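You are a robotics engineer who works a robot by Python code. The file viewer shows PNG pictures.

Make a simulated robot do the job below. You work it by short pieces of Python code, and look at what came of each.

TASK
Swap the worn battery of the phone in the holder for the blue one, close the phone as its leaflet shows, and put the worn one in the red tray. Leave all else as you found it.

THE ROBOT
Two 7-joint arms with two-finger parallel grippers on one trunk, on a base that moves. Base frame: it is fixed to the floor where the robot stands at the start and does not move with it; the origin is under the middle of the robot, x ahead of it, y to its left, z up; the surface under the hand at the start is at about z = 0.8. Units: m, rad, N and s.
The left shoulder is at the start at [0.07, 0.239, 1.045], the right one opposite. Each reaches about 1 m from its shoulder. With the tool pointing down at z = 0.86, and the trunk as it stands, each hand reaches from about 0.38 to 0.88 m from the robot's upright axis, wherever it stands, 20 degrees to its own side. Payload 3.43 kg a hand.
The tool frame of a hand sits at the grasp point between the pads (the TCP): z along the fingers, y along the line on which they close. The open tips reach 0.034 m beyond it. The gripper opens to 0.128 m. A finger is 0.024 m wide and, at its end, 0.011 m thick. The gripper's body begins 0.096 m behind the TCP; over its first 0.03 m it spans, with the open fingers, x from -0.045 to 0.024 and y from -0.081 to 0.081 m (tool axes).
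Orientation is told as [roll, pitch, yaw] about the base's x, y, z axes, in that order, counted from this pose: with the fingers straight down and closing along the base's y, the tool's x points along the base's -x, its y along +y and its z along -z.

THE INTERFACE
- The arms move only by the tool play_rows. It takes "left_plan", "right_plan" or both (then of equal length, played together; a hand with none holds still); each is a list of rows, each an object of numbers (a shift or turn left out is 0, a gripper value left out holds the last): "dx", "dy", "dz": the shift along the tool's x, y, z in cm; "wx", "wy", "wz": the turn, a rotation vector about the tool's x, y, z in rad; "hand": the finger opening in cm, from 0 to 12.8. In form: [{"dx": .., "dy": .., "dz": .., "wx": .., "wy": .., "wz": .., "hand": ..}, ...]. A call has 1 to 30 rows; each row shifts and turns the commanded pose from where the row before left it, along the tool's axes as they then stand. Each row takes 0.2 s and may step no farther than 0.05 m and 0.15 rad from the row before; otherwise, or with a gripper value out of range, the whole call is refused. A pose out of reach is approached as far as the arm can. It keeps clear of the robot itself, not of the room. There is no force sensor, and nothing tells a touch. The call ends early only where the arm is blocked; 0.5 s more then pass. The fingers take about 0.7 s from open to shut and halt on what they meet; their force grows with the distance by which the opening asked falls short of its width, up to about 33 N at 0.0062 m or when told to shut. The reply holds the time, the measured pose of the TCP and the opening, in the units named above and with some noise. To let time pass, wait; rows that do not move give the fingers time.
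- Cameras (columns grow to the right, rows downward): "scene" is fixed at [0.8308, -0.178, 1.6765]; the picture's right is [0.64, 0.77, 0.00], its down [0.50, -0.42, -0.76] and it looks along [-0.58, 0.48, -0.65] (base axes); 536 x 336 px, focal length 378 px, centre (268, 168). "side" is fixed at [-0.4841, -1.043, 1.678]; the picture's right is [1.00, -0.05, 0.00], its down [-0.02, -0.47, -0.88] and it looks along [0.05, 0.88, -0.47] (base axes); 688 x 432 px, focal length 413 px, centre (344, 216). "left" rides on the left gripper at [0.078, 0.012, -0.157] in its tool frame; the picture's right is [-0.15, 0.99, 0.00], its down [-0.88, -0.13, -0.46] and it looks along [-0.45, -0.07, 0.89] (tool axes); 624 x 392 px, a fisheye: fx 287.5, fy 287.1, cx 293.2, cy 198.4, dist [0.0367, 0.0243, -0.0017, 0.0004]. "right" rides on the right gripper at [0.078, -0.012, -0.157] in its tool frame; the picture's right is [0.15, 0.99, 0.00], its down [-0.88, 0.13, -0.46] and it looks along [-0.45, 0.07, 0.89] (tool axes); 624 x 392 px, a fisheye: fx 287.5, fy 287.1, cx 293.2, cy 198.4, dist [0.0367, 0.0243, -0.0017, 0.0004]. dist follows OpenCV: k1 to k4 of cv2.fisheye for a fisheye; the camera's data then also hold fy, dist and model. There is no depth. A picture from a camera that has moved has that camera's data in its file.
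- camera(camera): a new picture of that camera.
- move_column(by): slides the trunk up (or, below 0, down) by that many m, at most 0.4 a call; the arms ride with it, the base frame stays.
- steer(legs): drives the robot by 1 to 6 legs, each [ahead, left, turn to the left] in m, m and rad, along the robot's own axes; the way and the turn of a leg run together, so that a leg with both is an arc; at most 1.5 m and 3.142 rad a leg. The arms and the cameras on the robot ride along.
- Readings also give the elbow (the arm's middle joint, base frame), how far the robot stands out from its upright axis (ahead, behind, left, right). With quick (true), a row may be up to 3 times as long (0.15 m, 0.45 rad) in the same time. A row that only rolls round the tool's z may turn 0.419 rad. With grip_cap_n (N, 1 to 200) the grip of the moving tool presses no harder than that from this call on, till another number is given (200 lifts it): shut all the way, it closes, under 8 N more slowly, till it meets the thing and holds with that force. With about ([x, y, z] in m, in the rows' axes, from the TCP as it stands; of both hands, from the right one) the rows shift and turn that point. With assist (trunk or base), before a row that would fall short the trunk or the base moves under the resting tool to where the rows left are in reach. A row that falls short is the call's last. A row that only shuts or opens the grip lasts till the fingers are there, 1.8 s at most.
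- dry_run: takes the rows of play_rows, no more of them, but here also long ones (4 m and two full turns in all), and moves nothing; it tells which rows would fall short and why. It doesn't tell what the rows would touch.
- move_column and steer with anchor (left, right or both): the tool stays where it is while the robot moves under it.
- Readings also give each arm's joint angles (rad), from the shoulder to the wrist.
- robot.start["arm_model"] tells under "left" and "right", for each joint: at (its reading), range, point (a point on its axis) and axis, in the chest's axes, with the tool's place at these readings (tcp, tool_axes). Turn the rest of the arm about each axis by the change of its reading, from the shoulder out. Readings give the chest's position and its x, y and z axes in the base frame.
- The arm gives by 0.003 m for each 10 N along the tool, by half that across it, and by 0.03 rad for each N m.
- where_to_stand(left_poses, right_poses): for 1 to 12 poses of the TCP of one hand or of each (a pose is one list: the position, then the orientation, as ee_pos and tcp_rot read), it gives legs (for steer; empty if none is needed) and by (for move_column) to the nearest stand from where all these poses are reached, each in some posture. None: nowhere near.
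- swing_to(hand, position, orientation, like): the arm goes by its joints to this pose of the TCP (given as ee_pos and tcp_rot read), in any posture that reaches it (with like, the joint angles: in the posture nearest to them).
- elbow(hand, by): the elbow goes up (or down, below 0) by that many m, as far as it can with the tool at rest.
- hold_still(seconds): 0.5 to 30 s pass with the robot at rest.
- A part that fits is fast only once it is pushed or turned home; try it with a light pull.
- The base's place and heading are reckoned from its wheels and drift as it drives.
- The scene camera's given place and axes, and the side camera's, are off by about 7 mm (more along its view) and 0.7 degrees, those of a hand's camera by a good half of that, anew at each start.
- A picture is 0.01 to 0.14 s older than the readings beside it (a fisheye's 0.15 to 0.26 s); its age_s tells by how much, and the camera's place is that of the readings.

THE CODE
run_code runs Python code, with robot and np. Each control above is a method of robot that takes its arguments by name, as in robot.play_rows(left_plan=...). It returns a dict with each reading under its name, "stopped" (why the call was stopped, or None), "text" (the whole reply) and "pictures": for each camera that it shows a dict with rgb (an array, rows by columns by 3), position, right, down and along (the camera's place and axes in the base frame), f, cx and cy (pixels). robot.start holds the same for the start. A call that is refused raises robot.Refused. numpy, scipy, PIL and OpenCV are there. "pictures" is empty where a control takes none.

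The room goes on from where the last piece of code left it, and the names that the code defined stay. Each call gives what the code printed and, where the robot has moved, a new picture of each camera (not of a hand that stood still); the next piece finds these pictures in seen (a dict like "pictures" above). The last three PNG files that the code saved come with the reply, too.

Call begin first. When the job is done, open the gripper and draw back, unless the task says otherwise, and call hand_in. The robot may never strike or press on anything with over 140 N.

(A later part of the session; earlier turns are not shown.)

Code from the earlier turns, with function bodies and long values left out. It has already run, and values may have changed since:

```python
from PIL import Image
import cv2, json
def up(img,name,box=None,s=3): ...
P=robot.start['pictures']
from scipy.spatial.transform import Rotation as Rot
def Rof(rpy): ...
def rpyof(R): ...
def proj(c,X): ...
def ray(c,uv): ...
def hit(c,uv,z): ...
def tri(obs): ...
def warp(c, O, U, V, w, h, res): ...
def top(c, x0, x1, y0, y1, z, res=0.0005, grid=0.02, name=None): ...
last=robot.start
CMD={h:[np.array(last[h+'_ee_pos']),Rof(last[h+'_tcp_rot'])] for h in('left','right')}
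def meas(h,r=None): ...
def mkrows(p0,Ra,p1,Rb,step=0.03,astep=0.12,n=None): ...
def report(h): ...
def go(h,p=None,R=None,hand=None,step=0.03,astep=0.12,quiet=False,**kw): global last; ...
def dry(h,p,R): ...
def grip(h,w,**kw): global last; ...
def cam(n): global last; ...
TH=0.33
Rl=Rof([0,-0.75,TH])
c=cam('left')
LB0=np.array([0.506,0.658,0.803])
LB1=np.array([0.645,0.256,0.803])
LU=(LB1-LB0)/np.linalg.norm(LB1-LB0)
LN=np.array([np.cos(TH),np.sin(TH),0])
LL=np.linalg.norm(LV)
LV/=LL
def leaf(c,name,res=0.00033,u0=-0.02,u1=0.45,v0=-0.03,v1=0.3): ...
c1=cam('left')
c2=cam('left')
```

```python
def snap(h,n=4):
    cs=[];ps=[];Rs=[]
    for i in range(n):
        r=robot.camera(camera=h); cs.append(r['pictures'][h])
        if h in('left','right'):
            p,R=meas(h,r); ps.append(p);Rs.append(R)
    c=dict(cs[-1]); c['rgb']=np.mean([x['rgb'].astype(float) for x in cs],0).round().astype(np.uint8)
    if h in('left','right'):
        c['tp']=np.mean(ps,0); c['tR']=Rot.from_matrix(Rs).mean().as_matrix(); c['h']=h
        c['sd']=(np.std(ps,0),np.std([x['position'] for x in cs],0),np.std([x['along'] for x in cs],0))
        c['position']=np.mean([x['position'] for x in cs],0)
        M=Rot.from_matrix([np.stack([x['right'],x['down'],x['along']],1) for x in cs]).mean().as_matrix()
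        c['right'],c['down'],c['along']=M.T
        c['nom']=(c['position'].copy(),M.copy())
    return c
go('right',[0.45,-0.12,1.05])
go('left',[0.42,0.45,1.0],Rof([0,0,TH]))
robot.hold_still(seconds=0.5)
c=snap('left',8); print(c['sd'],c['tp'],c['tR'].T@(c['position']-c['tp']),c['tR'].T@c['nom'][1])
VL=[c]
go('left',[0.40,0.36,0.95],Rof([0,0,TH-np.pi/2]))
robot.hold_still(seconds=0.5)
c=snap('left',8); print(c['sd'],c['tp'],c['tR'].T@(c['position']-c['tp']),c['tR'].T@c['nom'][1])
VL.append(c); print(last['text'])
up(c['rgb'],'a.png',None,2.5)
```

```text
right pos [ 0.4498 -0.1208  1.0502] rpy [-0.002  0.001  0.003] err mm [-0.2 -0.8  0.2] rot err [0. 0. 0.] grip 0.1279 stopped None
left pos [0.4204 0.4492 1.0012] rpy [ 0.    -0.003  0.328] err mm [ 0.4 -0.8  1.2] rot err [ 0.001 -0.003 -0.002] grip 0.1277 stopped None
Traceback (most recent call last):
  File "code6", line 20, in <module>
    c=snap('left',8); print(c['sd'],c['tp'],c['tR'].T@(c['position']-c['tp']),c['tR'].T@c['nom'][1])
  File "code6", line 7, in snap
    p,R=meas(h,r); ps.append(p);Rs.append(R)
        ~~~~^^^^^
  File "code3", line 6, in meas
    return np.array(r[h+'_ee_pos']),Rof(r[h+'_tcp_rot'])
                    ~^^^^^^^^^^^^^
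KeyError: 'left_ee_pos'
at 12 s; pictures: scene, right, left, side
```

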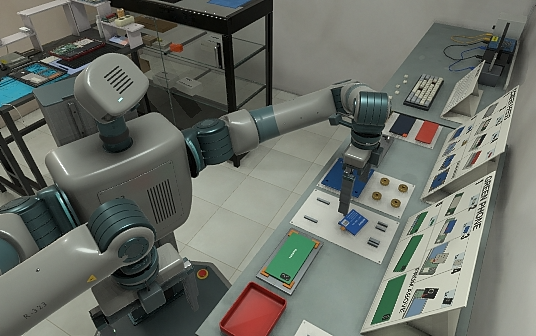

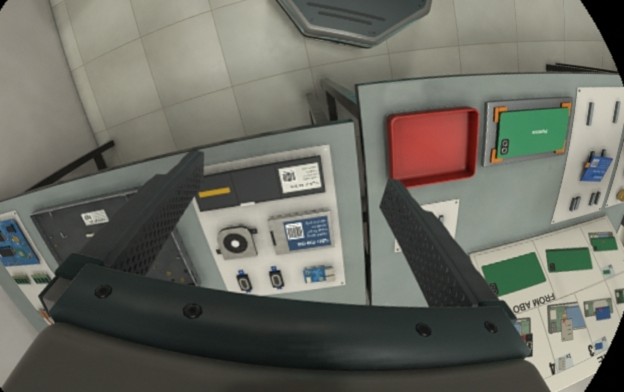

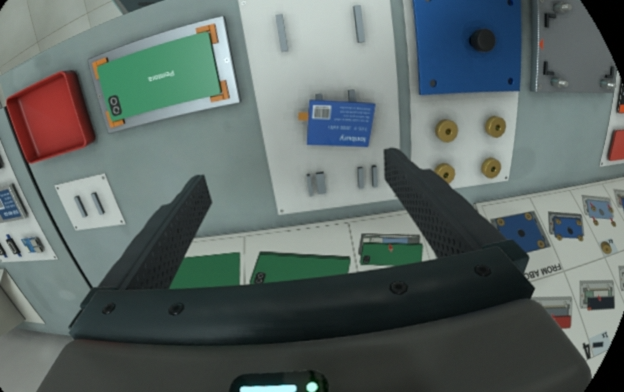

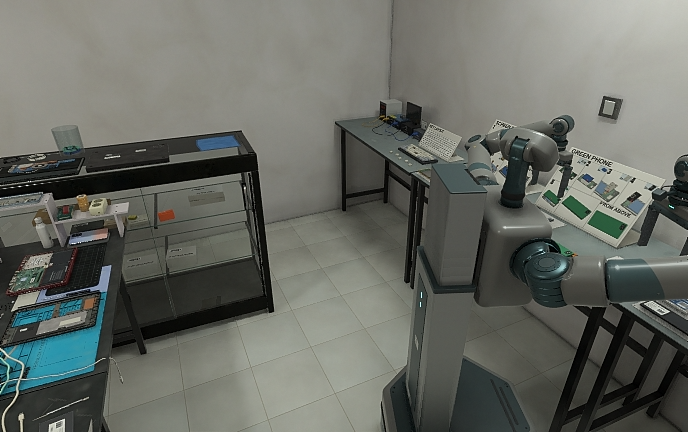

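```python
r=robot.camera(camera='left'); print(r.keys(), r['text'])
for i in range(5):
    r=robot.hold_still(seconds=0.5); c=cam('left'); c2=cam('left')
    p,R=meas('left',r)
    print(r['t'],r['left_ee_pos'],r['left_tcp_rot'],c['position'],c2['position'],c['along'],np.round(R.T@(c['position']-p),4), np.abs(c['rgb'].astype(float)-c2['rgb']).mean())
print(r['text'])
```

```text
dict_keys(['stopped', 'text', 'taken', 'pictures']) taken
12.1 [0.4207, 0.4492, 1.0012] [0.0, -0.001, 0.328] [0.3424 0.4358 1.1592] [0.3424 0.4358 1.1592] [ 0.4489  0.0796 -0.8901] [ 0.0783  0.0125 -0.1581] 2.5269587803069946
12.6 [0.4207, 0.4493, 1.0013] [0.0, -0.001, 0.328] [0.3424 0.4358 1.1592] [0.3424 0.4358 1.1592] [ 0.449   0.0796 -0.89  ] [ 0.0783  0.0124 -0.158 ] 4.047696722919937
13.1 [0.4207, 0.4493, 1.0013] [0.0, -0.001, 0.328] [0.3424 0.4358 1.1592] [0.3424 0.4358 1.1592] [ 0.449   0.0796 -0.89  ] [ 0.0783  0.0124 -0.158 ] 4.68839803549625
13.6 [0.4207, 0.4493, 1.0013] [0.0, -0.001, 0.328] [0.3424 0.4358 1.1592] [0.3424 0.4358 1.1592] [ 0.449   0.0796 -0.89  ] [ 0.0783  0.0124 -0.158 ] 9.732517606401535
14.1 [0.4207, 0.4493, 1.0013] [0.0, -0.001, 0.328] [0.3424 0.4358 1.1592] [0.3424 0.4358 1.1592] [ 0.449   0.0796 -0.89  ] [ 0.0783  0.0124 -0.158 ] 7.5578885400313975
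t: 14.1
left_ee_pos: [0.4207, 0.4493, 1.0013]
left_tcp_rot: [0.0, -0.001, 0.328]
left_grip_width: 0.1277
left_joint angles: [1.817, 1.344, -1.269, 2.089, 1.908, -2.0, 1.155]
left_elbow: [0.1944, 0.6507, 1.0917]
right_ee_pos: [0.4498, -0.1208, 1.0503]
right_tcp_rot: [-0.002, 0.001, 0.003]
right_grip_width: 0.1279
right_joint angles: [1.995, 0.585, -1.386, 2.044, 2.084, -1.763, 1.545]
right_elbow: [0.4108, -0.4497, 1.2075]
trunk travel left (down, up): [-0.525, 0.415]
robot x, y, heading: [0.0009, -0.0025, 0.001]
stands out: [0.514, 0.299, 0.728, 0.52]
chest position: [0.0025, 0.001, 1.0484]
chest axes: [[1.0, 0.0, -0.0032], [0.0, 1.0, -0.0012], [0.0032, 0.0012, 1.0]]
at 14 s; pictures: scene, side
```

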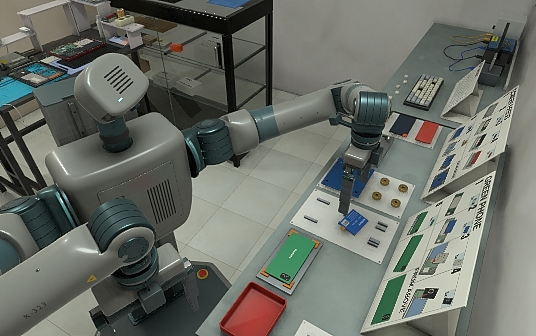

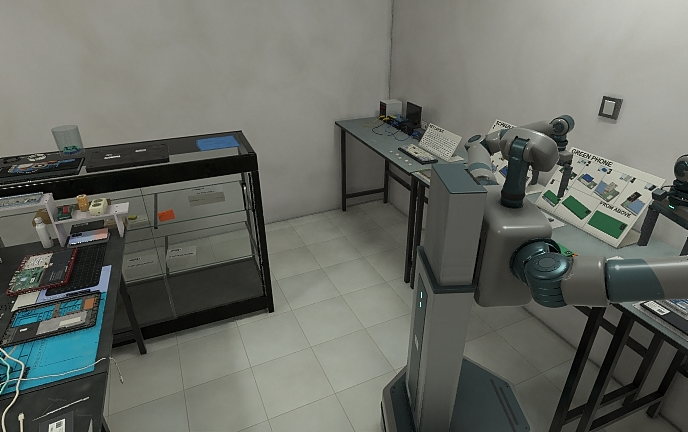

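```python
def snap(h,n=3,wait=0.5):
    global last
    if wait: last=robot.hold_still(seconds=wait)
    cs=[cam(h) for i in range(n)]
    c=dict(cs[-1]); c['rgb']=np.mean([x['rgb'].astype(float) for x in cs],0).round().astype(np.uint8)
    if h in('left','right'):
        c['tp'],c['tR']=meas(h); c['h']=h; c['cmd']=(CMD[h][0].copy(),CMD[h][1].copy()); c['q']=last[h+'_joint angles']; c['w']=last[h+'_grip_width']
        M=np.stack([c['right'],c['down'],c['along']],1); M=Rot.from_matrix(M).as_matrix()
        c['nom']=(c['position'].copy(),M)
    return c
def chk(c):
    p,M=c['nom']
    a=c['tR'].T@(p-c['tp']); b=c['cmd'][1].T@(p-c['cmd'][0])
    print('vs meas',np.round(a*1000,1),np.round(Rot.from_matrix(c['tR'].T@M).as_rotvec(),4),'vs cmd',np.round(b*1000,1),np.round(Rot.from_matrix(c['cmd'][1].T@M).as_rotvec(),4),np.round(c['q'],2))
VL=[snap('left')]; chk(VL[-1])
for p,rpy in [([0.42,0.42,0.93],[0,0,TH]),([0.46,0.30,0.94],[0,0,TH]),([0.42,0.30,0.95],[0,0,TH-0.8]),([0.39,0.33,0.95],[0,0,TH-np.pi/2]),([0.40,0.42,0.95],[0,0,TH-np.pi/2]),([0.42,0.2,0.93],[0,0,TH-np.pi/2])]:
    go('left',p,Rof(rpy),quiet=True); VL.append(snap('left')); chk(VL[-1])
up(VL[4]['rgb'],'a.png',None,2.5);up(VL[1]['rgb'],'b.png',None,2.5)
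```

```text
vs meas [  78.3   12.4 -158. ] [-0.3473 -0.4069  1.6832] vs cmd [  78.    11.7 -159.2] [-0.3478 -0.4081  1.6851] [ 1.82  1.34 -1.27  2.09  1.91 -2.    1.16]
vs meas [  76.7   11.2 -157. ] [-0.3467 -0.406   1.6827] vs cmd [  76.5   10.2 -157.6] [-0.3472 -0.4072  1.6845] [ 1.75  1.35 -1.39  2.21  1.82 -1.83  1.22]
vs meas [  77.4   12.8 -155.6] [-0.3479 -0.4065  1.6834] vs cmd [  79.6   12.5 -158. ] [-0.3485 -0.4077  1.6852] [ 1.77  1.04 -1.4   2.21  1.86 -1.78  1.53]
vs meas [  78.1   10.8 -155.4] [-0.3483 -0.4042  1.6815] vs cmd [  77.8   10.1 -157.4] [-0.3495 -0.4064  1.6842] [ 1.77  1.07 -1.32  2.3   1.93 -1.81  0.81]
vs meas [  77.    11.2 -156.3] [-0.351  -0.4072  1.6838] vs cmd [  77.3   12.6 -157.9] [-0.3514 -0.4101  1.6823] [ 1.74  1.18 -1.25  2.36  1.96 -1.85  0.01]
vs meas [  79.   11. -156.] [-0.3504 -0.4073  1.6818] vs cmd [  76.4   11.9 -157.5] [-0.3507 -0.4102  1.6803] [ 1.69  1.36 -1.22  2.24  1.89 -1.91 -0.3 ]
vs meas [  77.3   11.2 -156.1] [-0.3503 -0.4068  1.6824] vs cmd [  76.9   11.5 -158.8] [-0.3506 -0.4098  1.6809] [ 1.7   0.81 -1.3   2.33  1.89 -1.76  0.33]
at 28 s; pictures: scene, left, side, a.png, b.png
```

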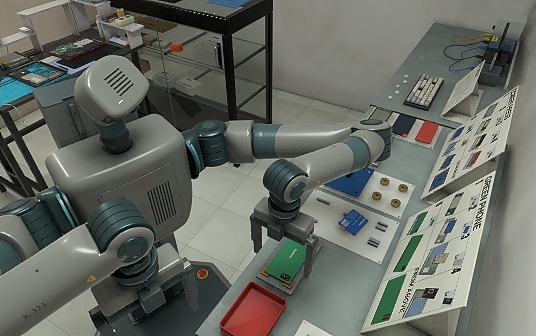

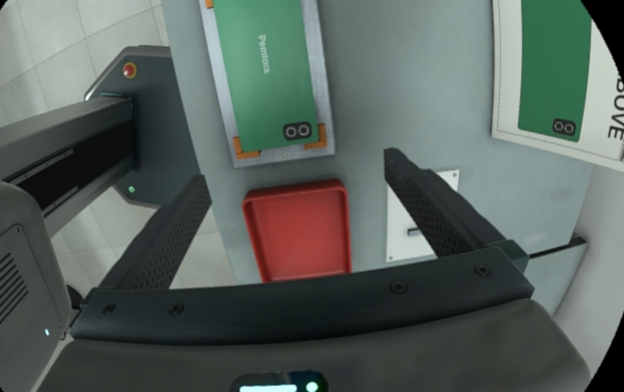

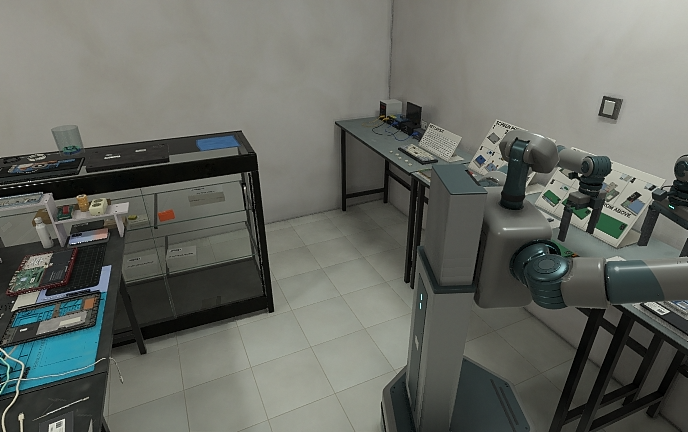

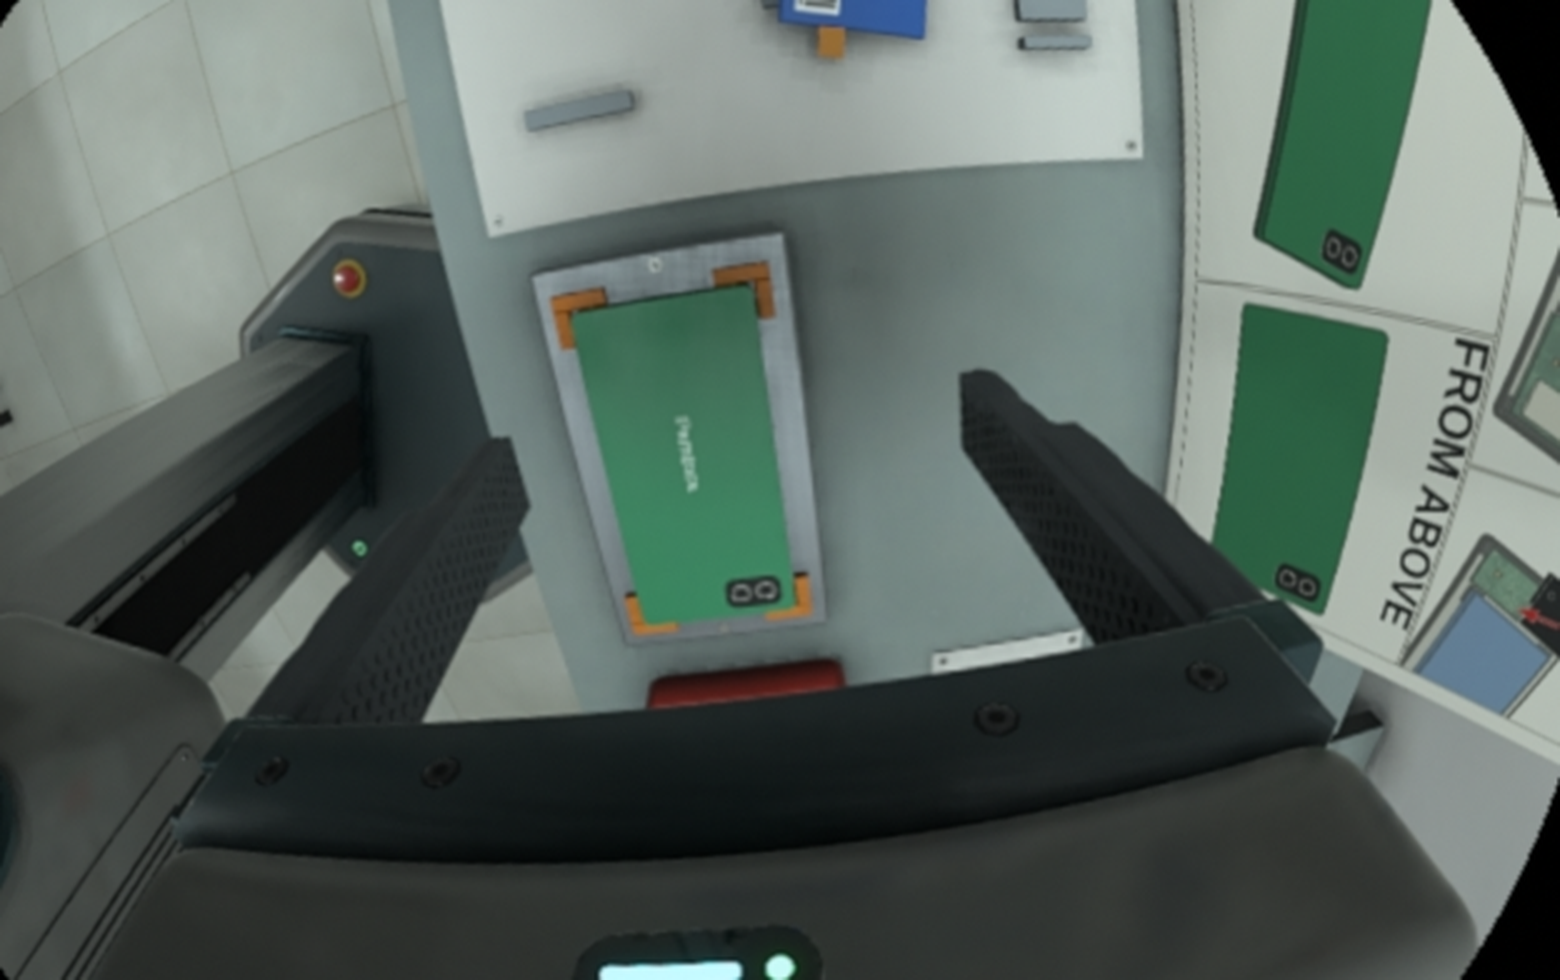

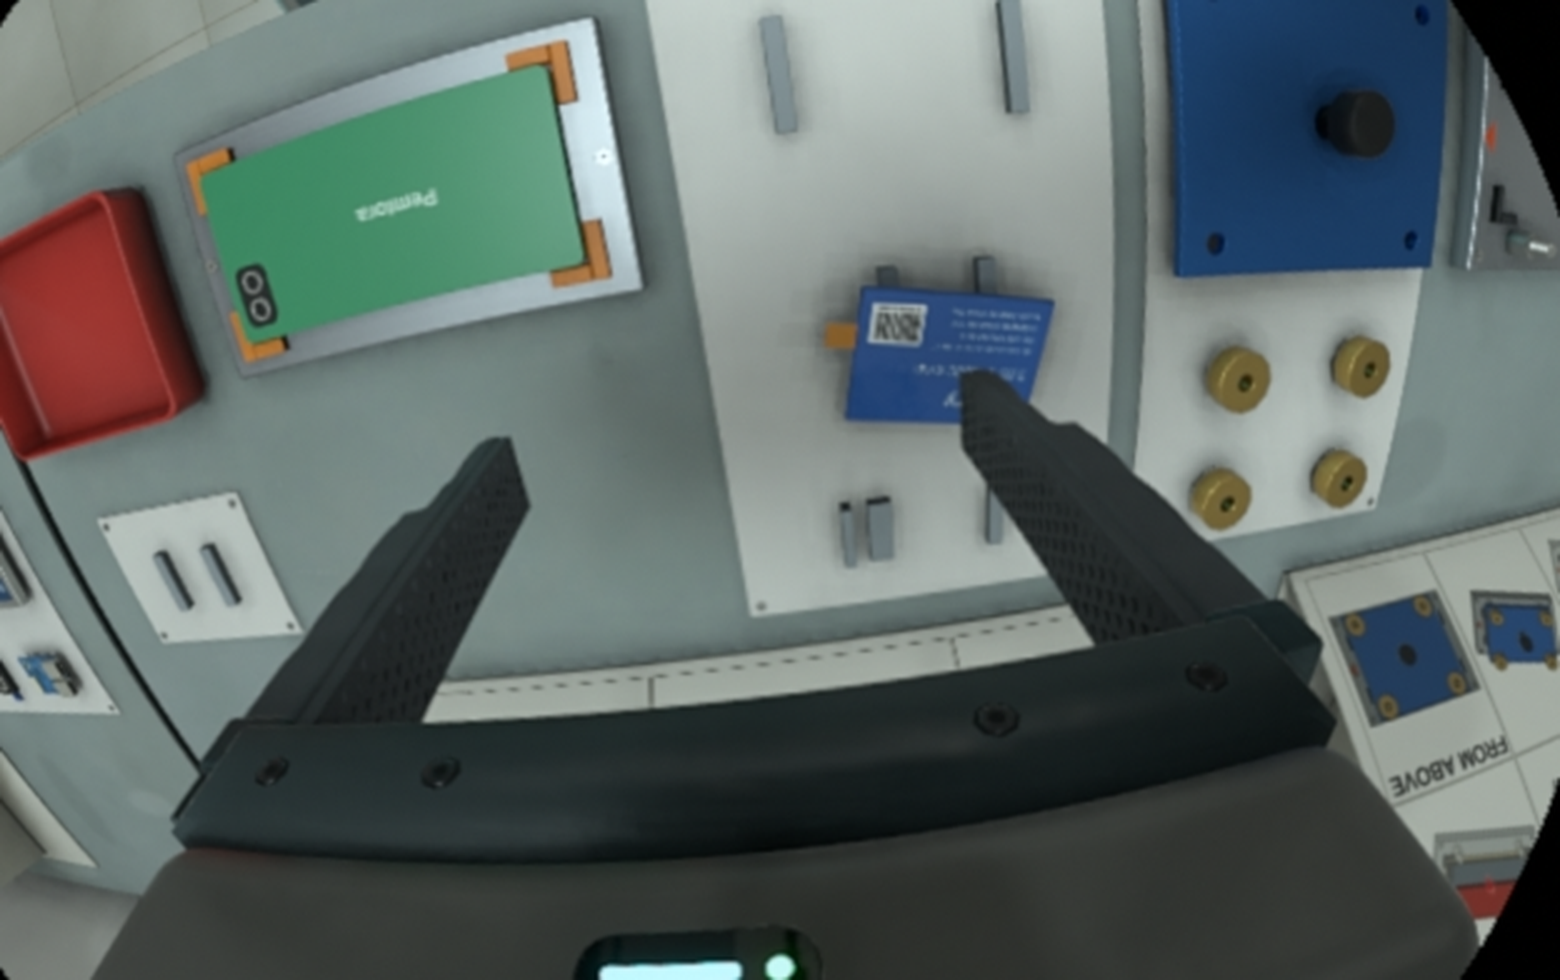

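```python
def Rtab(yaw,tilt=0,side=0):
    # yaw relative to bench; tilt about tool y (positive: camera looks more straight down), side about tool x
    return Rof([0,0,TH+yaw])@Rot.from_rotvec([0,tilt,0]).as_matrix()@Rot.from_rotvec([side,0,0]).as_matrix()
print(Rtab(0,0.4)@np.array([-0.45,-0.07,0.89]))
for p,R in [([0.42,0.28,0.97],Rtab(-np.pi/2,0.4)),([0.40,0.40,0.97],Rtab(-np.pi/2,0,0.35)),([0.45,0.38,0.98],Rtab(-np.pi/2,0,-0.25)),([0.45,0.38,0.96],Rtab(-0.5,-0.3)),([0.40,0.40,0.96],Rtab(0,0.35)),([0.42,0.40,0.96],Rtab(0.8,0)),([0.42,0.36,0.96],Rtab(np.pi/2,0)),([0.45,0.22,0.96],Rtab(np.pi/2,-0.2))]:
    if not go('left',p,R,quiet=True): break
    VL.append(snap('left')); chk(VL[-1])
def mosaic(ims,cols,name,s=1):
    h=max(i.shape[0] for i in ims);w=max(i.shape[1] for i in ims);rows=-(-len(ims)//cols)
    M=np.zeros((rows*h,cols*w,3),np.uint8)
    for k,i in enumerate(ims): M[k//cols*h:k//cols*h+i.shape[0],k%cols*w:k%cols*w+i.shape[1]]=i
    im=Image.fromarray(M)
    if s!=1: im=im.resize((int(im.width*s),int(im.height*s)),Image.LANCZOS)
    im.save(name)
mosaic([c['rgb'] for c in VL[2:]],3,'a.png',0.8)
```

```text
[ 0.08691467 -0.04422202 -0.99498254]
vs meas [  79.3    9.8 -156.1] [-0.3489 -0.4064  1.6818] vs cmd [  76.7    9.7 -157.4] [-0.349  -0.403   1.6847] [ 2.05  0.78 -1.69  2.22  2.04 -1.94  0.18]
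vs meas [  78.    10.5 -157.2] [-0.3478 -0.407   1.681 ] vs cmd [  77.6   11.3 -157.8] [-0.3501 -0.4059  1.6852] [ 2.09  1.24 -1.76  2.02  2.18 -1.91 -0.37]
vs meas [  78.   11. -158.] [-0.3518 -0.405   1.6835] vs cmd [  76.8   12.1 -157.4] [-0.3504 -0.4061  1.6856] [ 2.17  1.24 -1.7   2.29  1.76 -1.72 -0.21]
vs meas [  78.    11.3 -157.2] [-0.3507 -0.4039  1.6808] vs cmd [  76.2   12.2 -157.6] [-0.3498 -0.4082  1.6787] [ 2.19  1.35 -1.76  2.32  1.73 -1.57  0.81]
vs meas [  78.1   11.7 -157.7] [-0.3492 -0.4056  1.6811] vs cmd [  78.5   10.5 -158.6] [-0.3514 -0.4015  1.6832] [ 2.15  1.24 -1.86  2.03  2.17 -1.87  1.18]
vs meas [  77.6   11.9 -157.8] [-0.3494 -0.4044  1.684 ] vs cmd [  77.3   11.6 -158.2] [-0.3524 -0.4026  1.6846] [ 2.28  1.28 -1.89  2.2   1.94 -1.75  2.04]
vs meas [  76.1   13.2 -156. ] [-0.3507 -0.4045  1.6806] vs cmd [  76.9   10.4 -157.7] [-0.3527 -0.401   1.6877] [ 2.28  1.2  -1.93  2.25  1.96 -1.66  2.91]
vs meas [  76.4   11.3 -157.7] [-0.3484 -0.4044  1.6811] vs cmd [  78.2   11.3 -160.8] [-0.3515 -0.4061  1.6818] [ 2.55  0.52 -2.38  2.16  2.2  -1.24  3.02]
at 47 s; pictures: scene, left, side, a.png
```

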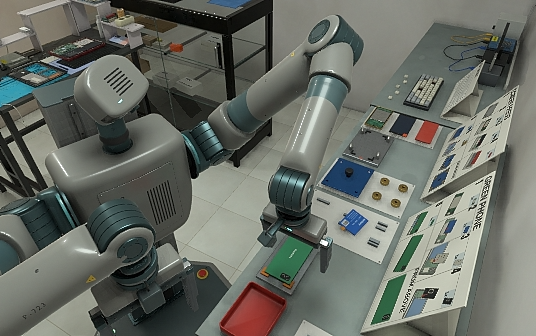

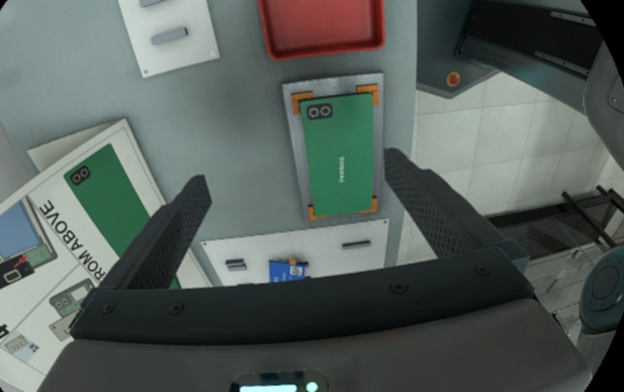

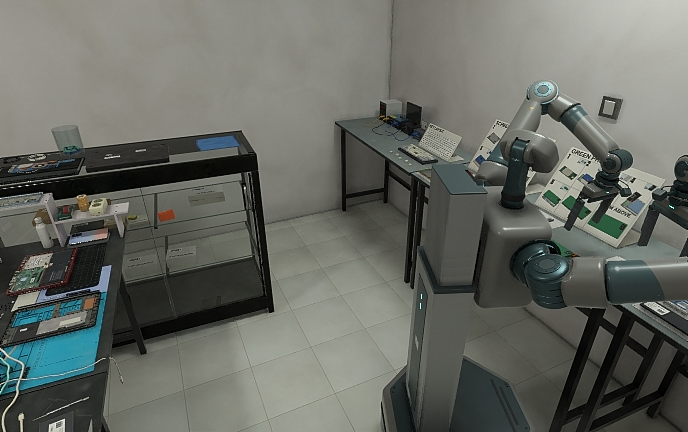

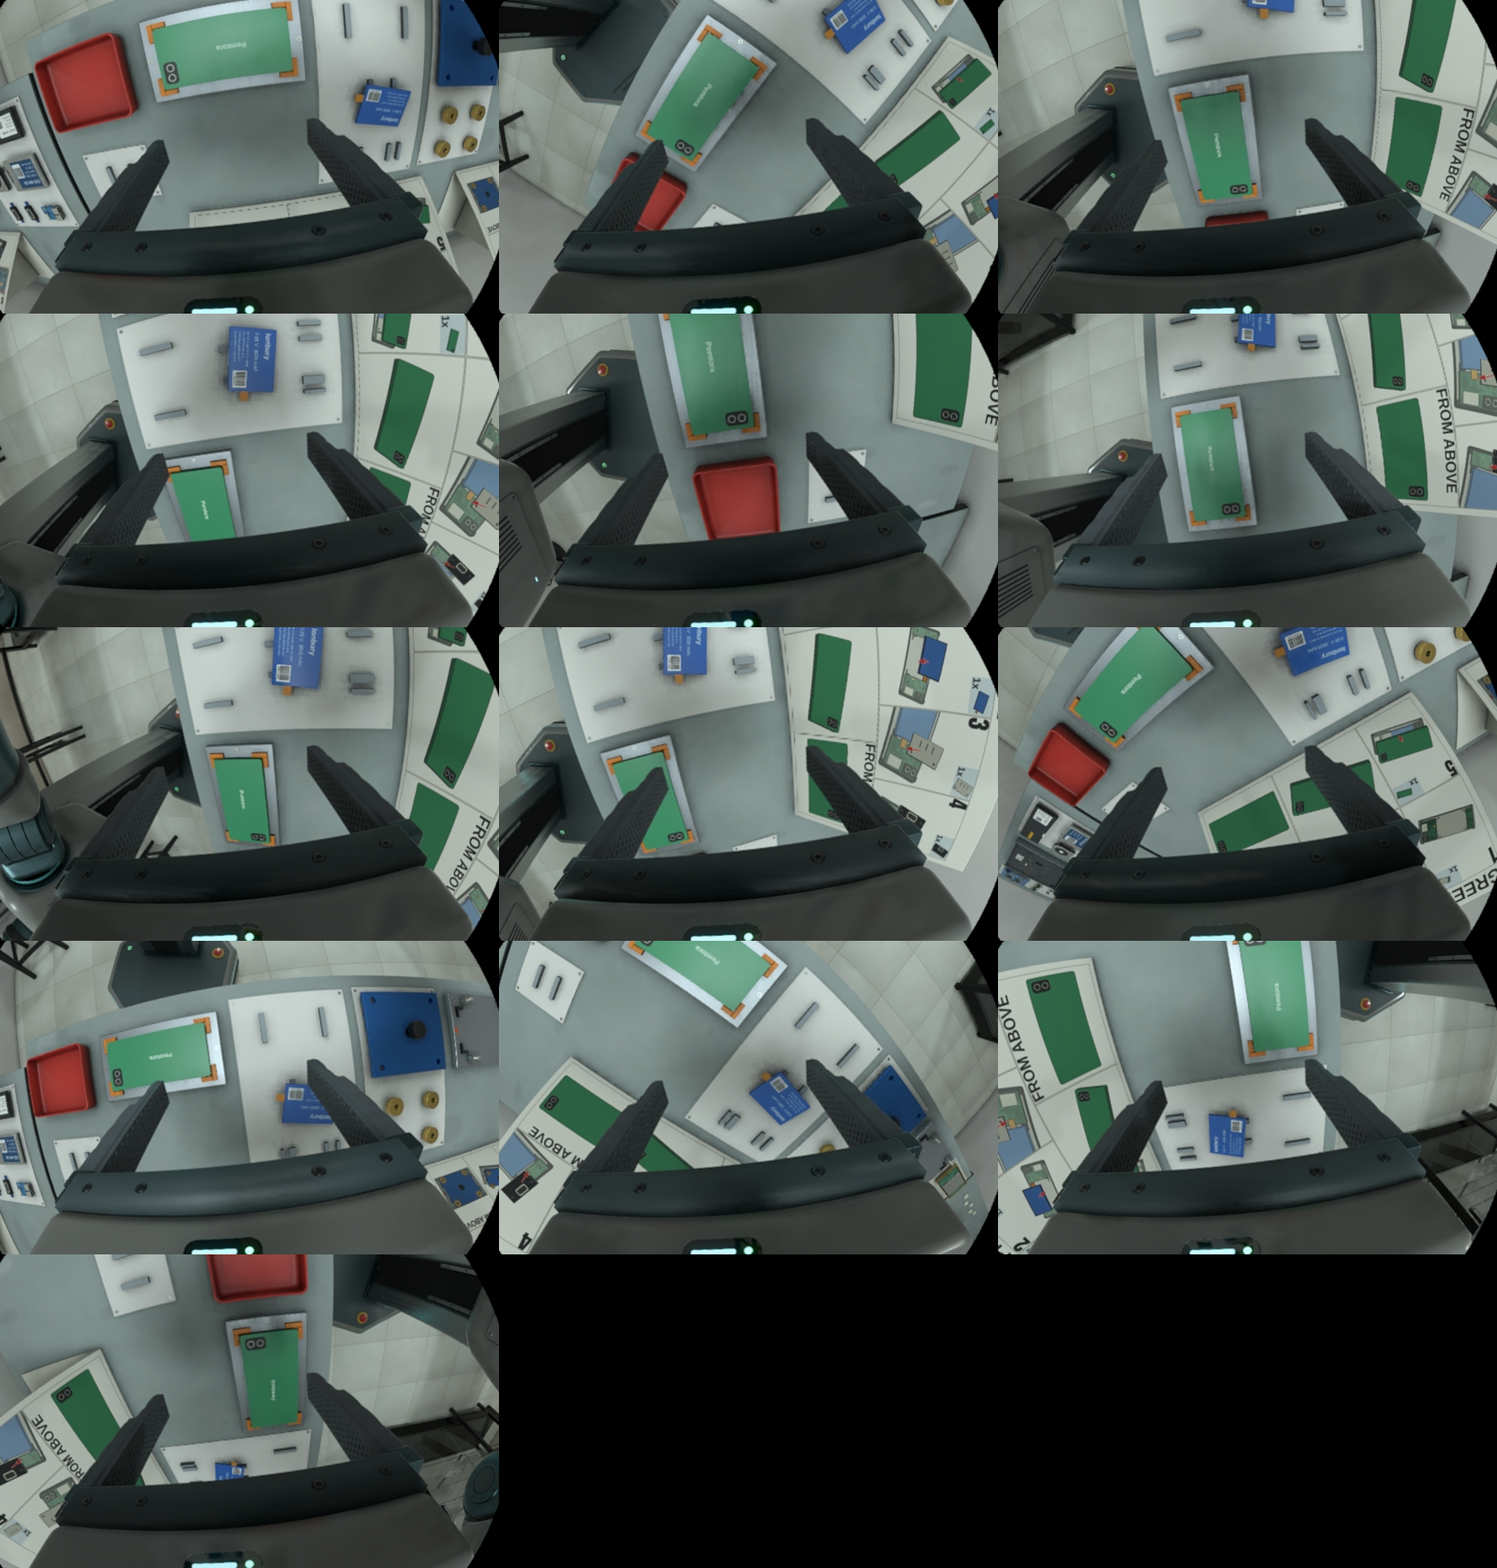

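```python
from scipy.optimize import least_squares
def TU(): return np.array([np.cos(TH),np.sin(TH),0])
def TV(): return np.array([-np.sin(TH),np.cos(TH),0])
def W(u,v,z): return TU()*u+TV()*v+np.array([0,0,z])
def T(p): return np.array([p@TU(),p@TV(),p[2]])
def setpose(c,p,M):
    c['position']=p;c['right'],c['down'],c['along']=M.T
# finger mask (left, open)
def gmask(h):
    m=np.ones((392,624),np.uint8)
    if h=='left':
        cv2.fillPoly(m,[np.array([[0,392],[0,330],[65,310],[95,280],[150,205],[195,168],[212,170],[220,205],[178,280],[430,250],[378,180],[378,143],[398,141],[440,165],[505,235],[535,245],[560,300],[624,300],[624,392]])],0)
    else:
        cv2.fillPoly(m,[np.array([[0,392],[0,290],[60,255],[135,180],[190,143],[210,145],[210,185],[150,268],[425,298],[374,208],[382,172],[402,174],[445,210],[490,295],[520,300],[545,350],[624,360],[624,392]])],0)
    yy,xx=np.mgrid[:392,:624]; m[np.hypot(xx-293,yy-198)>325]=0
    return m
GM={h:gmask(h) for h in('left','right')}
def gray(im): return cv2.cvtColor(im,cv2.COLOR_RGB2GRAY).astype(np.float32)
def patch(c,L,half,res):
    n=int(half/res);return warp(c,L['X']-L['U']*n*res-L['V']*n*res,L['U'],L['V'],2*n+1,2*n+1,res)
def vis(c,L,half,usemask=True):
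    pts=np.array([L['X']+L['U']*a*half+L['V']*b*half for a in(-1,0,1) for b in(-1,0,1)])
    uv=proj(c,pts).round().astype(int)
    if (uv[:,0]<1).any() or (uv[:,0]>622).any() or (uv[:,1]<1).any() or (uv[:,1]>390).any(): return False
    return (not usemask) or GM[c['h']][uv[:,1],uv[:,0]].all()
def match(c,L,srch=0.008,res=0.0003,usemask=True):
    if not vis(c,L,L['half'],usemask): return None
    big=gray(patch(c,L,L['half']+srch,res))
    r=cv2.matchTemplate(big,L['tpl'],cv2.TM_CCOEFF_NORMED)
    _,mx,_,(i,j)=cv2.minMaxLoc(r)
    if i in(0,r.shape[1]-1) or j in(0,r.shape[0]-1): return None
    di=0.5*(r[j,i-1]-r[j,i+1])/(r[j,i-1]-2*r[j,i]+r[j,i+1]); dj=0.5*(r[j-1,i]-r[j+1,i])/(r[j-1,i]-2*r[j,i]+r[j+1,i])
    X=L['X']+L['U']*(i+di-(r.shape[1]-1)/2)*res+L['V']*(j+dj-(r.shape[0]-1)/2)*res
    return proj(c,X),mx
def ttop(c,u0,u1,v0,v1,z,res=0.0002,grid=0.01,name=None,marks=True):
    w=int((v1-v0)/res);h=int((u1-u0)/res)
    im=warp(c,W(u1,v1,z),-TV(),-TU(),w,h,res).copy()
    if grid:
        for x in np.arange(np.ceil(u0/grid)*grid,u1,grid):
            j=int(round((u1-x)/res)); cv2.line(im,(0,j),(8,j),(255,255,0),1); cv2.putText(im,'%d'%round(x*1000),(10,j+4),0,0.4,(255,255,0),1)
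            for y in np.arange(np.ceil(v0/grid)*grid,v1,grid):
                i=int(round((v1-y)/res))
                if marks: cv2.drawMarker(im,(i,j),(255,0,255),0,5,1)
        for y in np.arange(np.ceil(v0/grid)*grid,v1,grid):
            i=int(round((v1-y)/res)); cv2.line(im,(i,0),(i,8),(255,255,0),1); cv2.putText(im,'%d'%round(y*1000),(i-12,20),0,0.4,(255,255,0),1)
    if name: Image.fromarray(im).save(name)
    return im
ttop(VL[0],0.36,0.72,-0.17,0.55,0.803,0.0005,0.02,'a.png')
ttop(VL[2],0.36,0.72,-0.17,0.55,0.803,0.0005,0.02,'b.png')
ttop(VL[13],0.36,0.72,-0.17,0.55,0.803,0.0005,0.02,'c.png')
```

```text
at 47 s; pictures: a.png, b.png, c.png
```

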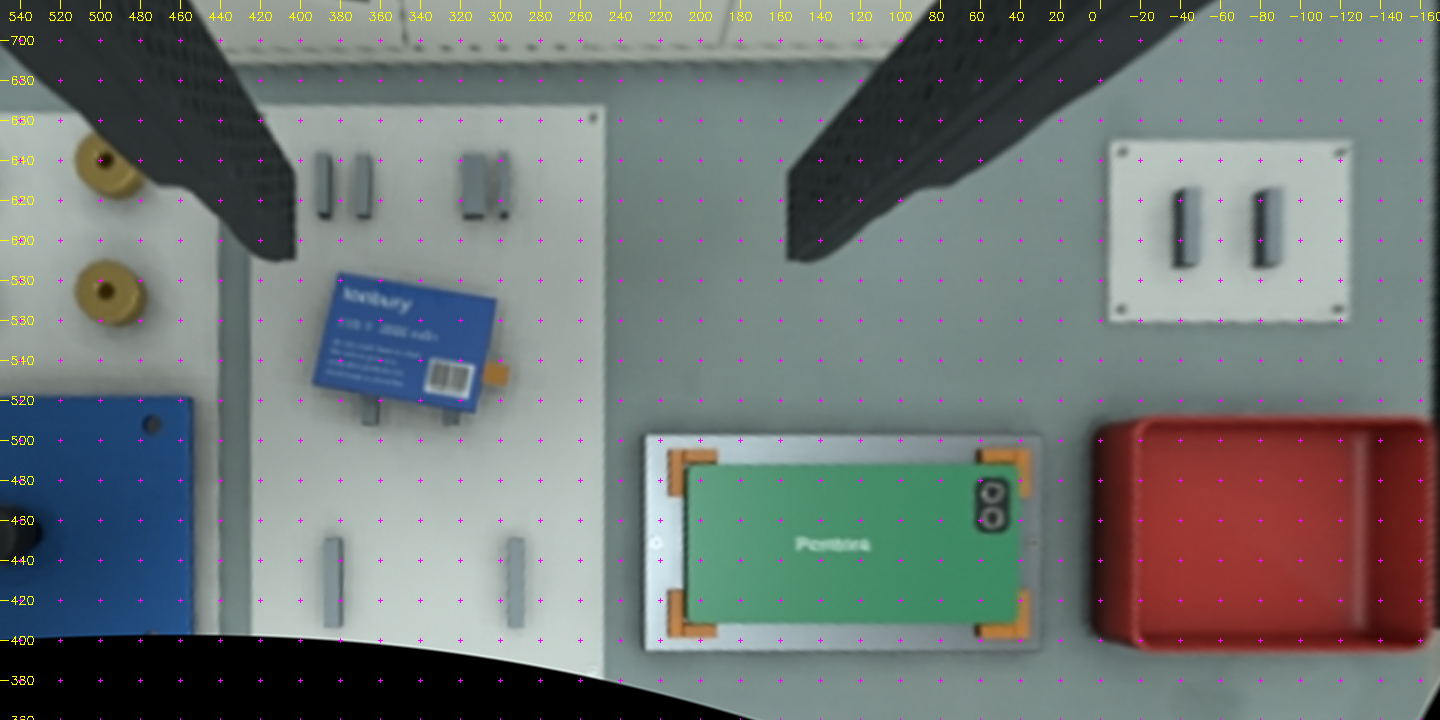

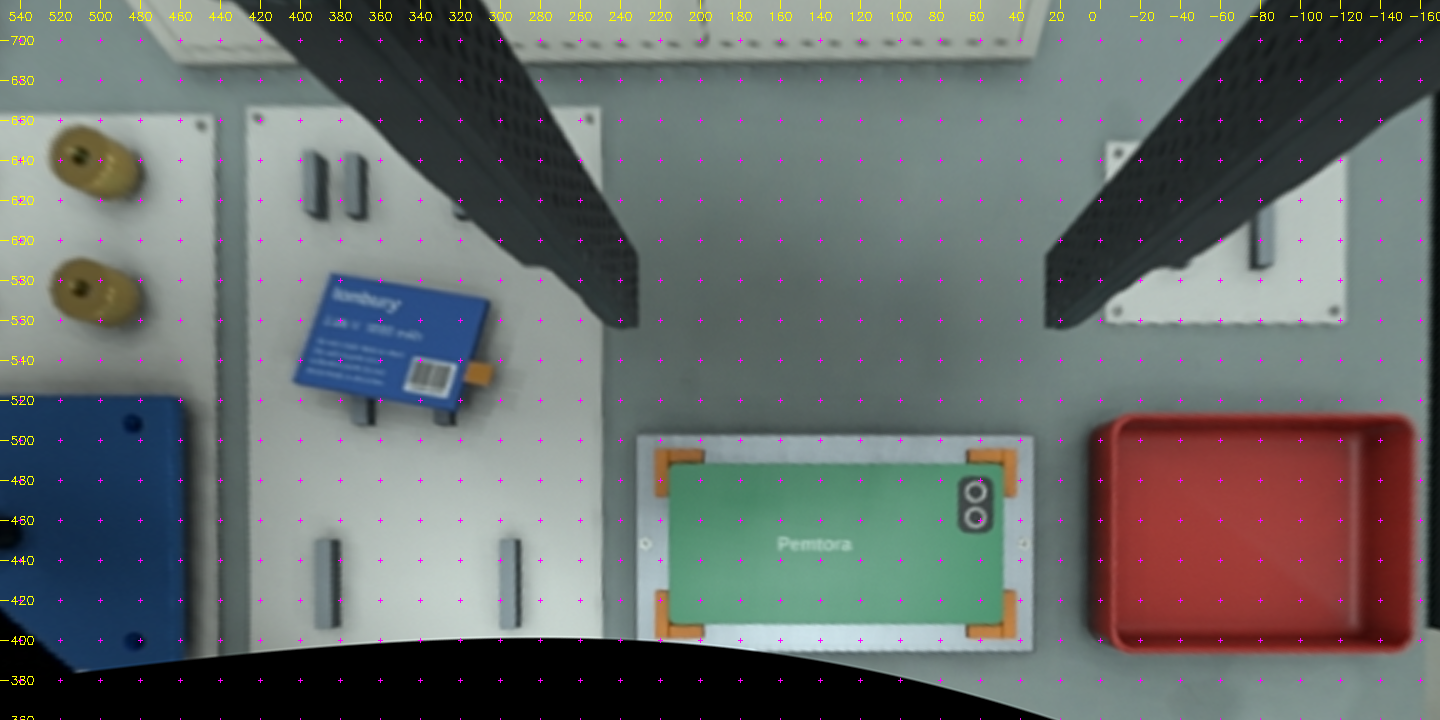

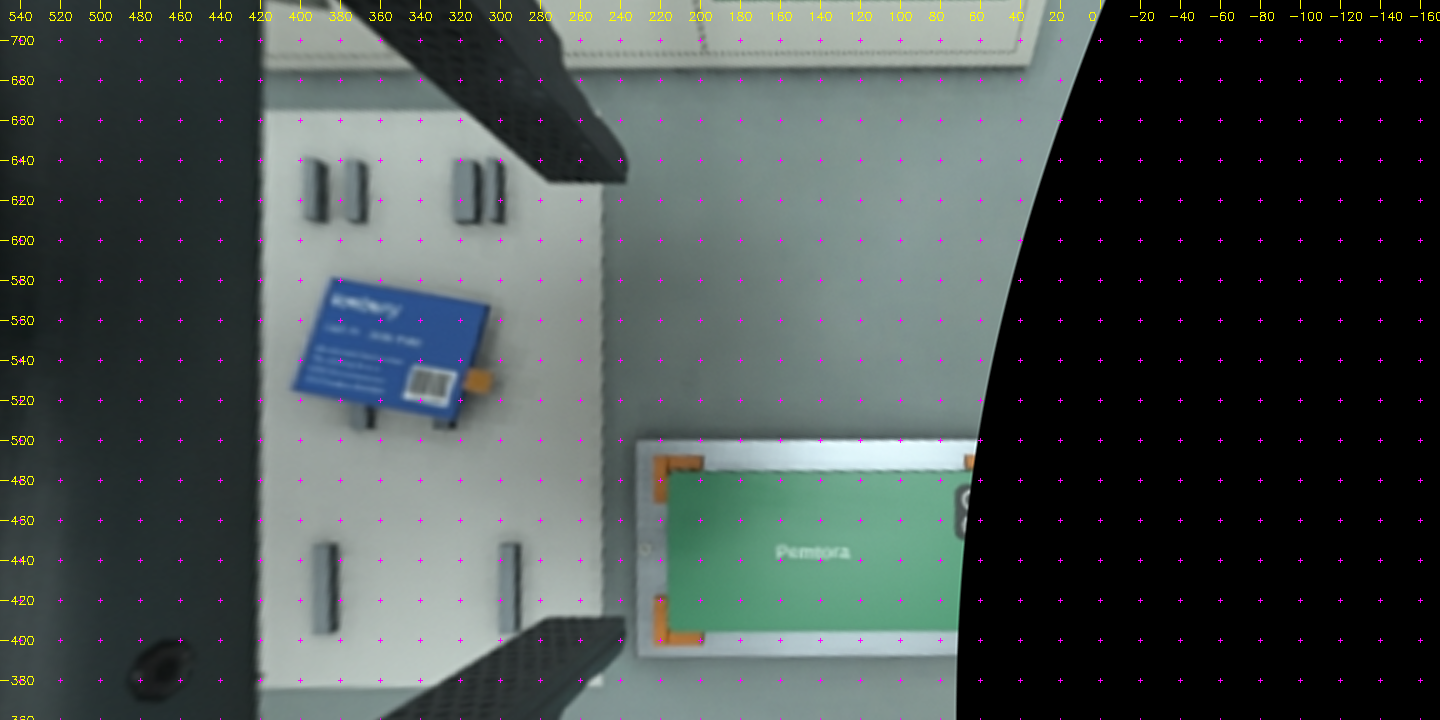

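```python
def LM(name,u,v,z,half=0.009): return dict(name=name,X=W(u,v,z),U=TU(),V=TV(),half=half)
LMS=[LM('A1',0.661,0.254,0.802),LM('A2',0.661,0.421,0.802),LM('A3',0.383,0.254,0.802),LM('A4',0.383,0.421,0.802),
 LM('B1',0.644,-0.009,0.802),LM('B2',0.565,-0.009,0.802),LM('B3',0.644,-0.118,0.802),LM('B4',0.565,-0.118,0.802),
 LM('C1',0.657,0.449,0.802),LM('C2',0.383,0.449,0.802),
 LM('txt',0.447,0.141,0.817,0.014),LM('pcam',0.466,0.064,0.817,0.013),LM('qr',0.528,0.326,0.815,0.013),LM('ton',0.566,0.360,0.815,0.011),
 LM('h1',0.447,0.226,0.807,0.005)]
# leaflet landmarks
def LLM(name,a,b,half): return dict(name=name,X=LB0-LV*LL+LU*a+LV*b,U=LU.copy(),V=LV.copy(),half=half)
for nm,i,j,hf in [('lc1',1290,682,0.016),('lc2',803,706,0.016),('from',930,530,0.016),('above',1230,530,0.016),('lc3',343,733,0.012),('n5',85,545,0.014)]:
    LMS.append(LLM(nm,-0.02+i*0.00033,-0.03+j*0.00033,hf))
def settpl(L,views,res=0.0003):
    best=None
    for c in views:
        if not vis(c,L,L['half']*1.2): continue
        d=L['X']-c['position'];n=np.cross(L['U'],L['V']);s=abs(d@n)/np.linalg.norm(d)**2
        if best is None or s>best[0]: best=(s,c)
    if best: L['tpl']=gray(patch(best[1],L,L['half'],res)); return True
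    return False
def collect(views,LMS,srch,thr=0.8):
    obs=[]
    for k,L in enumerate(LMS):
        if not settpl(L,views): continue
        for i,c in enumerate(views):
            m=match(c,L,srch)
            if m and m[1]>thr: obs.append((i,k,m[0]))
    return obs
def toolfromcam(): pass
MNT0={'left':(np.array([0.0777,0.0115,-0.157]),Rot.from_rotvec([-0.3494,-0.4054,1.6822]).as_matrix())}
def BA(views,LMS,obs,h,sp=0.0007,sr=0.0015,fixX=False):
    nv=len(views);nl=len(LMS);t0,M0=MNT0[h]
    def unpack(x):
        t=t0+x[:3];M=M0@Rot.from_rotvec(x[3:6]).as_matrix()
        ps=[]
        for i,c in enumerate(views):
            d=x[6+6*i:12+6*i]
            Rn=c['nom'][1]@M0.T; pn=c['nom'][0]-Rn@t0   # tool pose implied by camera data
            Rb=Rot.from_matrix([Rn,c['tR']]).mean().as_matrix(); pb=(pn+c['tp'])/2
            R=Rot.from_rotvec(d[3:]).as_matrix()@Rb;p=pb+d[:3]
            ps.append((p,R,p+R@t,R@M))
        X=np.array([L['X'] for L in LMS])+(0 if fixX else x[6+6*nv:].reshape(-1,3))
        return t,M,ps,X
    I=np.array([o[0] for o in obs]);K=np.array([o[1] for o in obs]);UV=np.array([o[2] for o in obs])
    def f(x):
        t,M,ps,X=unpack(x);r=np.zeros((len(obs),2))
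        for i,c in enumerate(views):
            cc=dict(c);setpose(cc,ps[i][2],ps[i][3]);s=I==i
            if s.any(): r[s]=(proj(cc,X[K[s]])-UV[s])/0.25
        d=x[6:6+6*nv].reshape(-1,6)
        return np.concatenate([r.ravel(),(d[:,:3]/sp).ravel(),(d[:,3:]/sr).ravel(),x[:3]/0.004,x[3:6]/0.01,x[6+6*nv:]/0.05])
    s=least_squares(f,np.zeros(6+6*nv+(0 if fixX else 3*nl)),loss='soft_l1',x_scale=0.001,max_nfev=25)
    t,M,ps,X=unpack(s.x)
    for c,p in zip(views,ps): setpose(c,p[2],p[3]); c['fp'],c['fR']=p[0],p[1]
    for L,x in zip(LMS,X): L['X']=x
    r=s.fun[:2*len(obs)].reshape(-1,2)*0.25
    cov=np.linalg.inv(s.jac.T@s.jac)
    print('n',len(obs),'rms',np.sqrt((r**2).mean()),'med',np.median(abs(r)),'mount',np.round(s.x[:3]*1000,2),np.round(s.x[3:6],4),'sd',np.round(np.sqrt(np.diag(cov))[:6]*1000,2))
    return t,M,r
import time;t0=time.time()
for srch in(0.009,0.004,0.003):
    obs=collect(VL,LMS,srch); t,M,r=BA(VL,LMS,obs,'left')
print(time.time()-t0)
for k,L in enumerate(LMS): s=[i for i,o in enumerate(obs) if o[1]==k]; print(L['name'],np.round(T(L['X'])*1000,1),len(s),np.round(np.abs(r[s]).max(),2) if s else '')
t0_,M0=MNT0['left']
for c in VL:
    Rn=c['nom'][1]@M0.T; pn=c['nom'][0]-Rn@t0_
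    f=lambda p,R:(str(np.round((p-c['fp'])*1000,1))+str(np.round(Rot.from_matrix(R@c['fR'].T).as_rotvec()*1000,1)))
    print('read',f(c['tp'],c['tR']),'cam',f(pn,Rn),'cmd',f(*c['cmd']))
```

```text
n 113 rms 0.9748174355784863 med 0.048223557219770896 mount [-1.33  0.29  1.89] [ 0.0067 -0.0046  0.0011] sd [0.44 0.43 1.24 1.02 1.38 2.24]
n 116 rms 0.19252810833043243 med 0.04786706399177376 mount [-1.37  0.2   1.96] [ 0.0069 -0.0043  0.0013] sd [0.42 0.41 1.26 0.96 1.34 2.16]
n 115 rms 0.1610624037567325 med 0.04634101231235377 mount [-1.46  0.28  1.94] [ 0.007  -0.0046  0.0011] sd [0.42 0.41 1.26 0.98 1.34 2.16]
27.2227680683136
A1 [659.2 253.8 801.9] 9 0.25
A2 [658.7 418.3 801.8] 3 0.04
A3 [382.6 254.3 802.1] 8 0.19
A4 [383.  422.3 802. ] 3 0.08
B1 [643.1 -10.5 801.6] 3 0.1
B2 [563.8 -10.1 801.3] 5 0.15
B3 [ 643.2 -119.6  802.4] 3 0.03
B4 [ 564.  -119.   801.3] 4 0.06
C1 [654.9 446.1 801.8] 3 0.03
C2 [382.8 445.9 803.1] 2 0.0
txt [447.2 142.4 819.1] 13 0.27
pcam [465.9  66.5 819.1] 10 0.13
qr [527.7 327.3 816. ] 10 0.22
ton [565.9 361.2 808.8] 8 0.34
h1 [439.7 227.2 808.3] 9 1.3
lc1 [726.5  56.  873.7] 4 0.07
lc2 [721.9 215.2 867.1] 7 0.14
from [752.3 167.1 919.2] 3 0.12
above [752.4  75.9 918.3] 4 0.05
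lc3 [717.4 364.3 862.8] 3 0.08
n5 [761.4 447.9 901.4] 1 0.0
read [ 0.1 -0.4 -0.4][1.  0.  0.5] cam [-0.8 -0.1  0.6][-1. -0. -1.] cmd [-0.6  0.3 -1.7][0.7 1.  2.5]
read [-0.6  0.1 -0.2][ 0.6 -0.5 -0.2] cam [ 0.3 -0.3 -0.3][-1.6  0.3 -1. ] cmd [-1.3  1.  -0.9][0.3 0.4 1.8]
read [-0.8 -0.2  0.9][0.9 0.3 0.7] cam [-0.8  0.8 -0.6][-0.4  0.3 -0.8] cmd [ 1.   0.9 -1.6][0.6 1.3 2.7]
read [0.1 0.1 0.8][-0.9 -0.5 -0.2] cam [-0.8 -0.3 -0.9][-0.3  0.8  0.6] cmd [-0.   1.1 -1.4][0.  1.3 2.8]
read [0.1 1.2 1.2][1.5 0.  1.3] cam [0.1 0.2 0.6][-0.4 -0.8 -0.5] cmd [-1.   0.9 -0.6][ 4.  -1.2  0.5]
read [ 0.9 -0.8  0.8][ 0.8 -0.5 -0.2] cam [-0.   0.  -0.1][-1.  -0.4 -0.2] cmd [-0.7  1.8 -0.9][ 3.4 -1.7 -1. ]
read [ 0.2 -0.   0.4][0.5 0.  0.4] cam [ 0.  -0.8 -0.4][-1.  -0.1 -0. ] cmd [-0.1  0.6 -2.5][ 3.  -1.2 -0.4]
read [ 1.  -0.7 -0.6][ 0.5 -0.1 -0.3] cam [-1.3  0.4 -0.8][-0.1  0.7  0.2] cmd [ 0.1  1.6 -0.8][-2.   1.   2.7]
read [0.9 0.1 0.2][ 0.1 -1.  -0.4] cam [-0.3  0.   0.8][-0.3  1.2  0.3] cmd [-0.4  0.2  0. ][1.  2.5 2.8]
read [ 0.  -0.1 -1. ][-0.   1.5  0.8] cam [-0.5 -0.1 -0.1][-0.4 -0.7 -0.5] cmd [-1.2  0.7 -0.6][-0.7  0.2  3. ]
read [0.9 0.  0.5][-0.5 -0.  -0.6] cam [0.6 0.3 0.6][ 0.2 -0.2  1.5] cmd [-1.   0.  -0.7][ 3.6  1.3 -0.4]
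read [-0.1  0.  -0.6][ 0.2 -0.  -2.3] cam [-0.3  0.2  0.2][ 0.1 -0.1 -1.2] cmd [-0.   0.6 -1.5][-3.  -2.2  0.1]
read [-0.1  0.1 -0.7][ 0.5 -0.3  1. ] cam [-0.5  0.3  0. ][ 0.3  0.9 -0.4] cmd [-0.1 -0.4 -1.1][-1.7 -2.6  1. ]
read [ 1.8 -0.3  0.1][ 0.3 -0.5 -0.7] cam [-0.6  0.7 -0.9][0.4 0.6 1.1] cmd [-0.9 -0.2 -1.5][ 2.8 -4.9  5.1]
read [ 0.5 -0.5 -0.4][ 0.3 -0.2 -0. ] cam [0.3 0.4 0.5][-0.7 -1.   1.1] cmd [-0.1  1.4 -3.4][-2.2 -2.1  0.6]
at 47 s; pictures: none, as the robot has not moved
```

```python
MNT={'left':(t.copy(),M.copy())}
LMS=[L for L in LMS if L['name'] not in('h1','n5','ton')]
def est(c):
    h=c['h'];t0,M0=MNT0[h];t,M=MNT[h]
    Rn=c['nom'][1]@M0.T; pn=c['nom'][0]-Rn@t0
    R=Rot.from_matrix([Rn,c['tR']]).mean().as_matrix(); p=(pn+c['tp'])/2
    c['bp'],c['bR']=p,R; c['fp'],c['fR']=p,R; setpose(c,p+R@t,R@M); return c
def toolcam(h):
    c=dict(VL[0]); setpose(c,*MNT[h]); return c
go('left',W(0.56,0.16,0.95),Rtab(0.5,0),quiet=True)
go('left',W(0.55,0.27,0.95),Rtab(-np.pi/2,0),quiet=True)
FI=[]
for w in(12.8,10,8,6,4,2,0):
    last=robot.play_rows(left_plan=[{'hand':w},{},{}]); FI.append(est(snap('left'))); print(w,FI[-1]['w'])
tc=toolcam('left');ims=[]
for c in FI:
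    im=cv2.resize(c['rgb'][120:260,160:440],None,fx=3,fy=3,interpolation=cv2.INTER_CUBIC)
    for sx in(-1,1):
        for sy in(-1,1):
            uv=proj(tc,[sx*0.012,sy*c['w']/2,0.034]); cv2.drawMarker(im,(int(round((uv[0]-160+0.5)*3-0.5)),int(round((uv[1]-120+0.5)*3-0.5))),(255,0,0),0,7,1)
    ims.append(im)
mosaic(ims,2,'a.png')
```

```text
12.8 0.1277
10 0.1
8 0.0801
6 0.06
4 0.04
2 0.0199
0 0.0
at 65 s; pictures: scene, left, side, a.png
```

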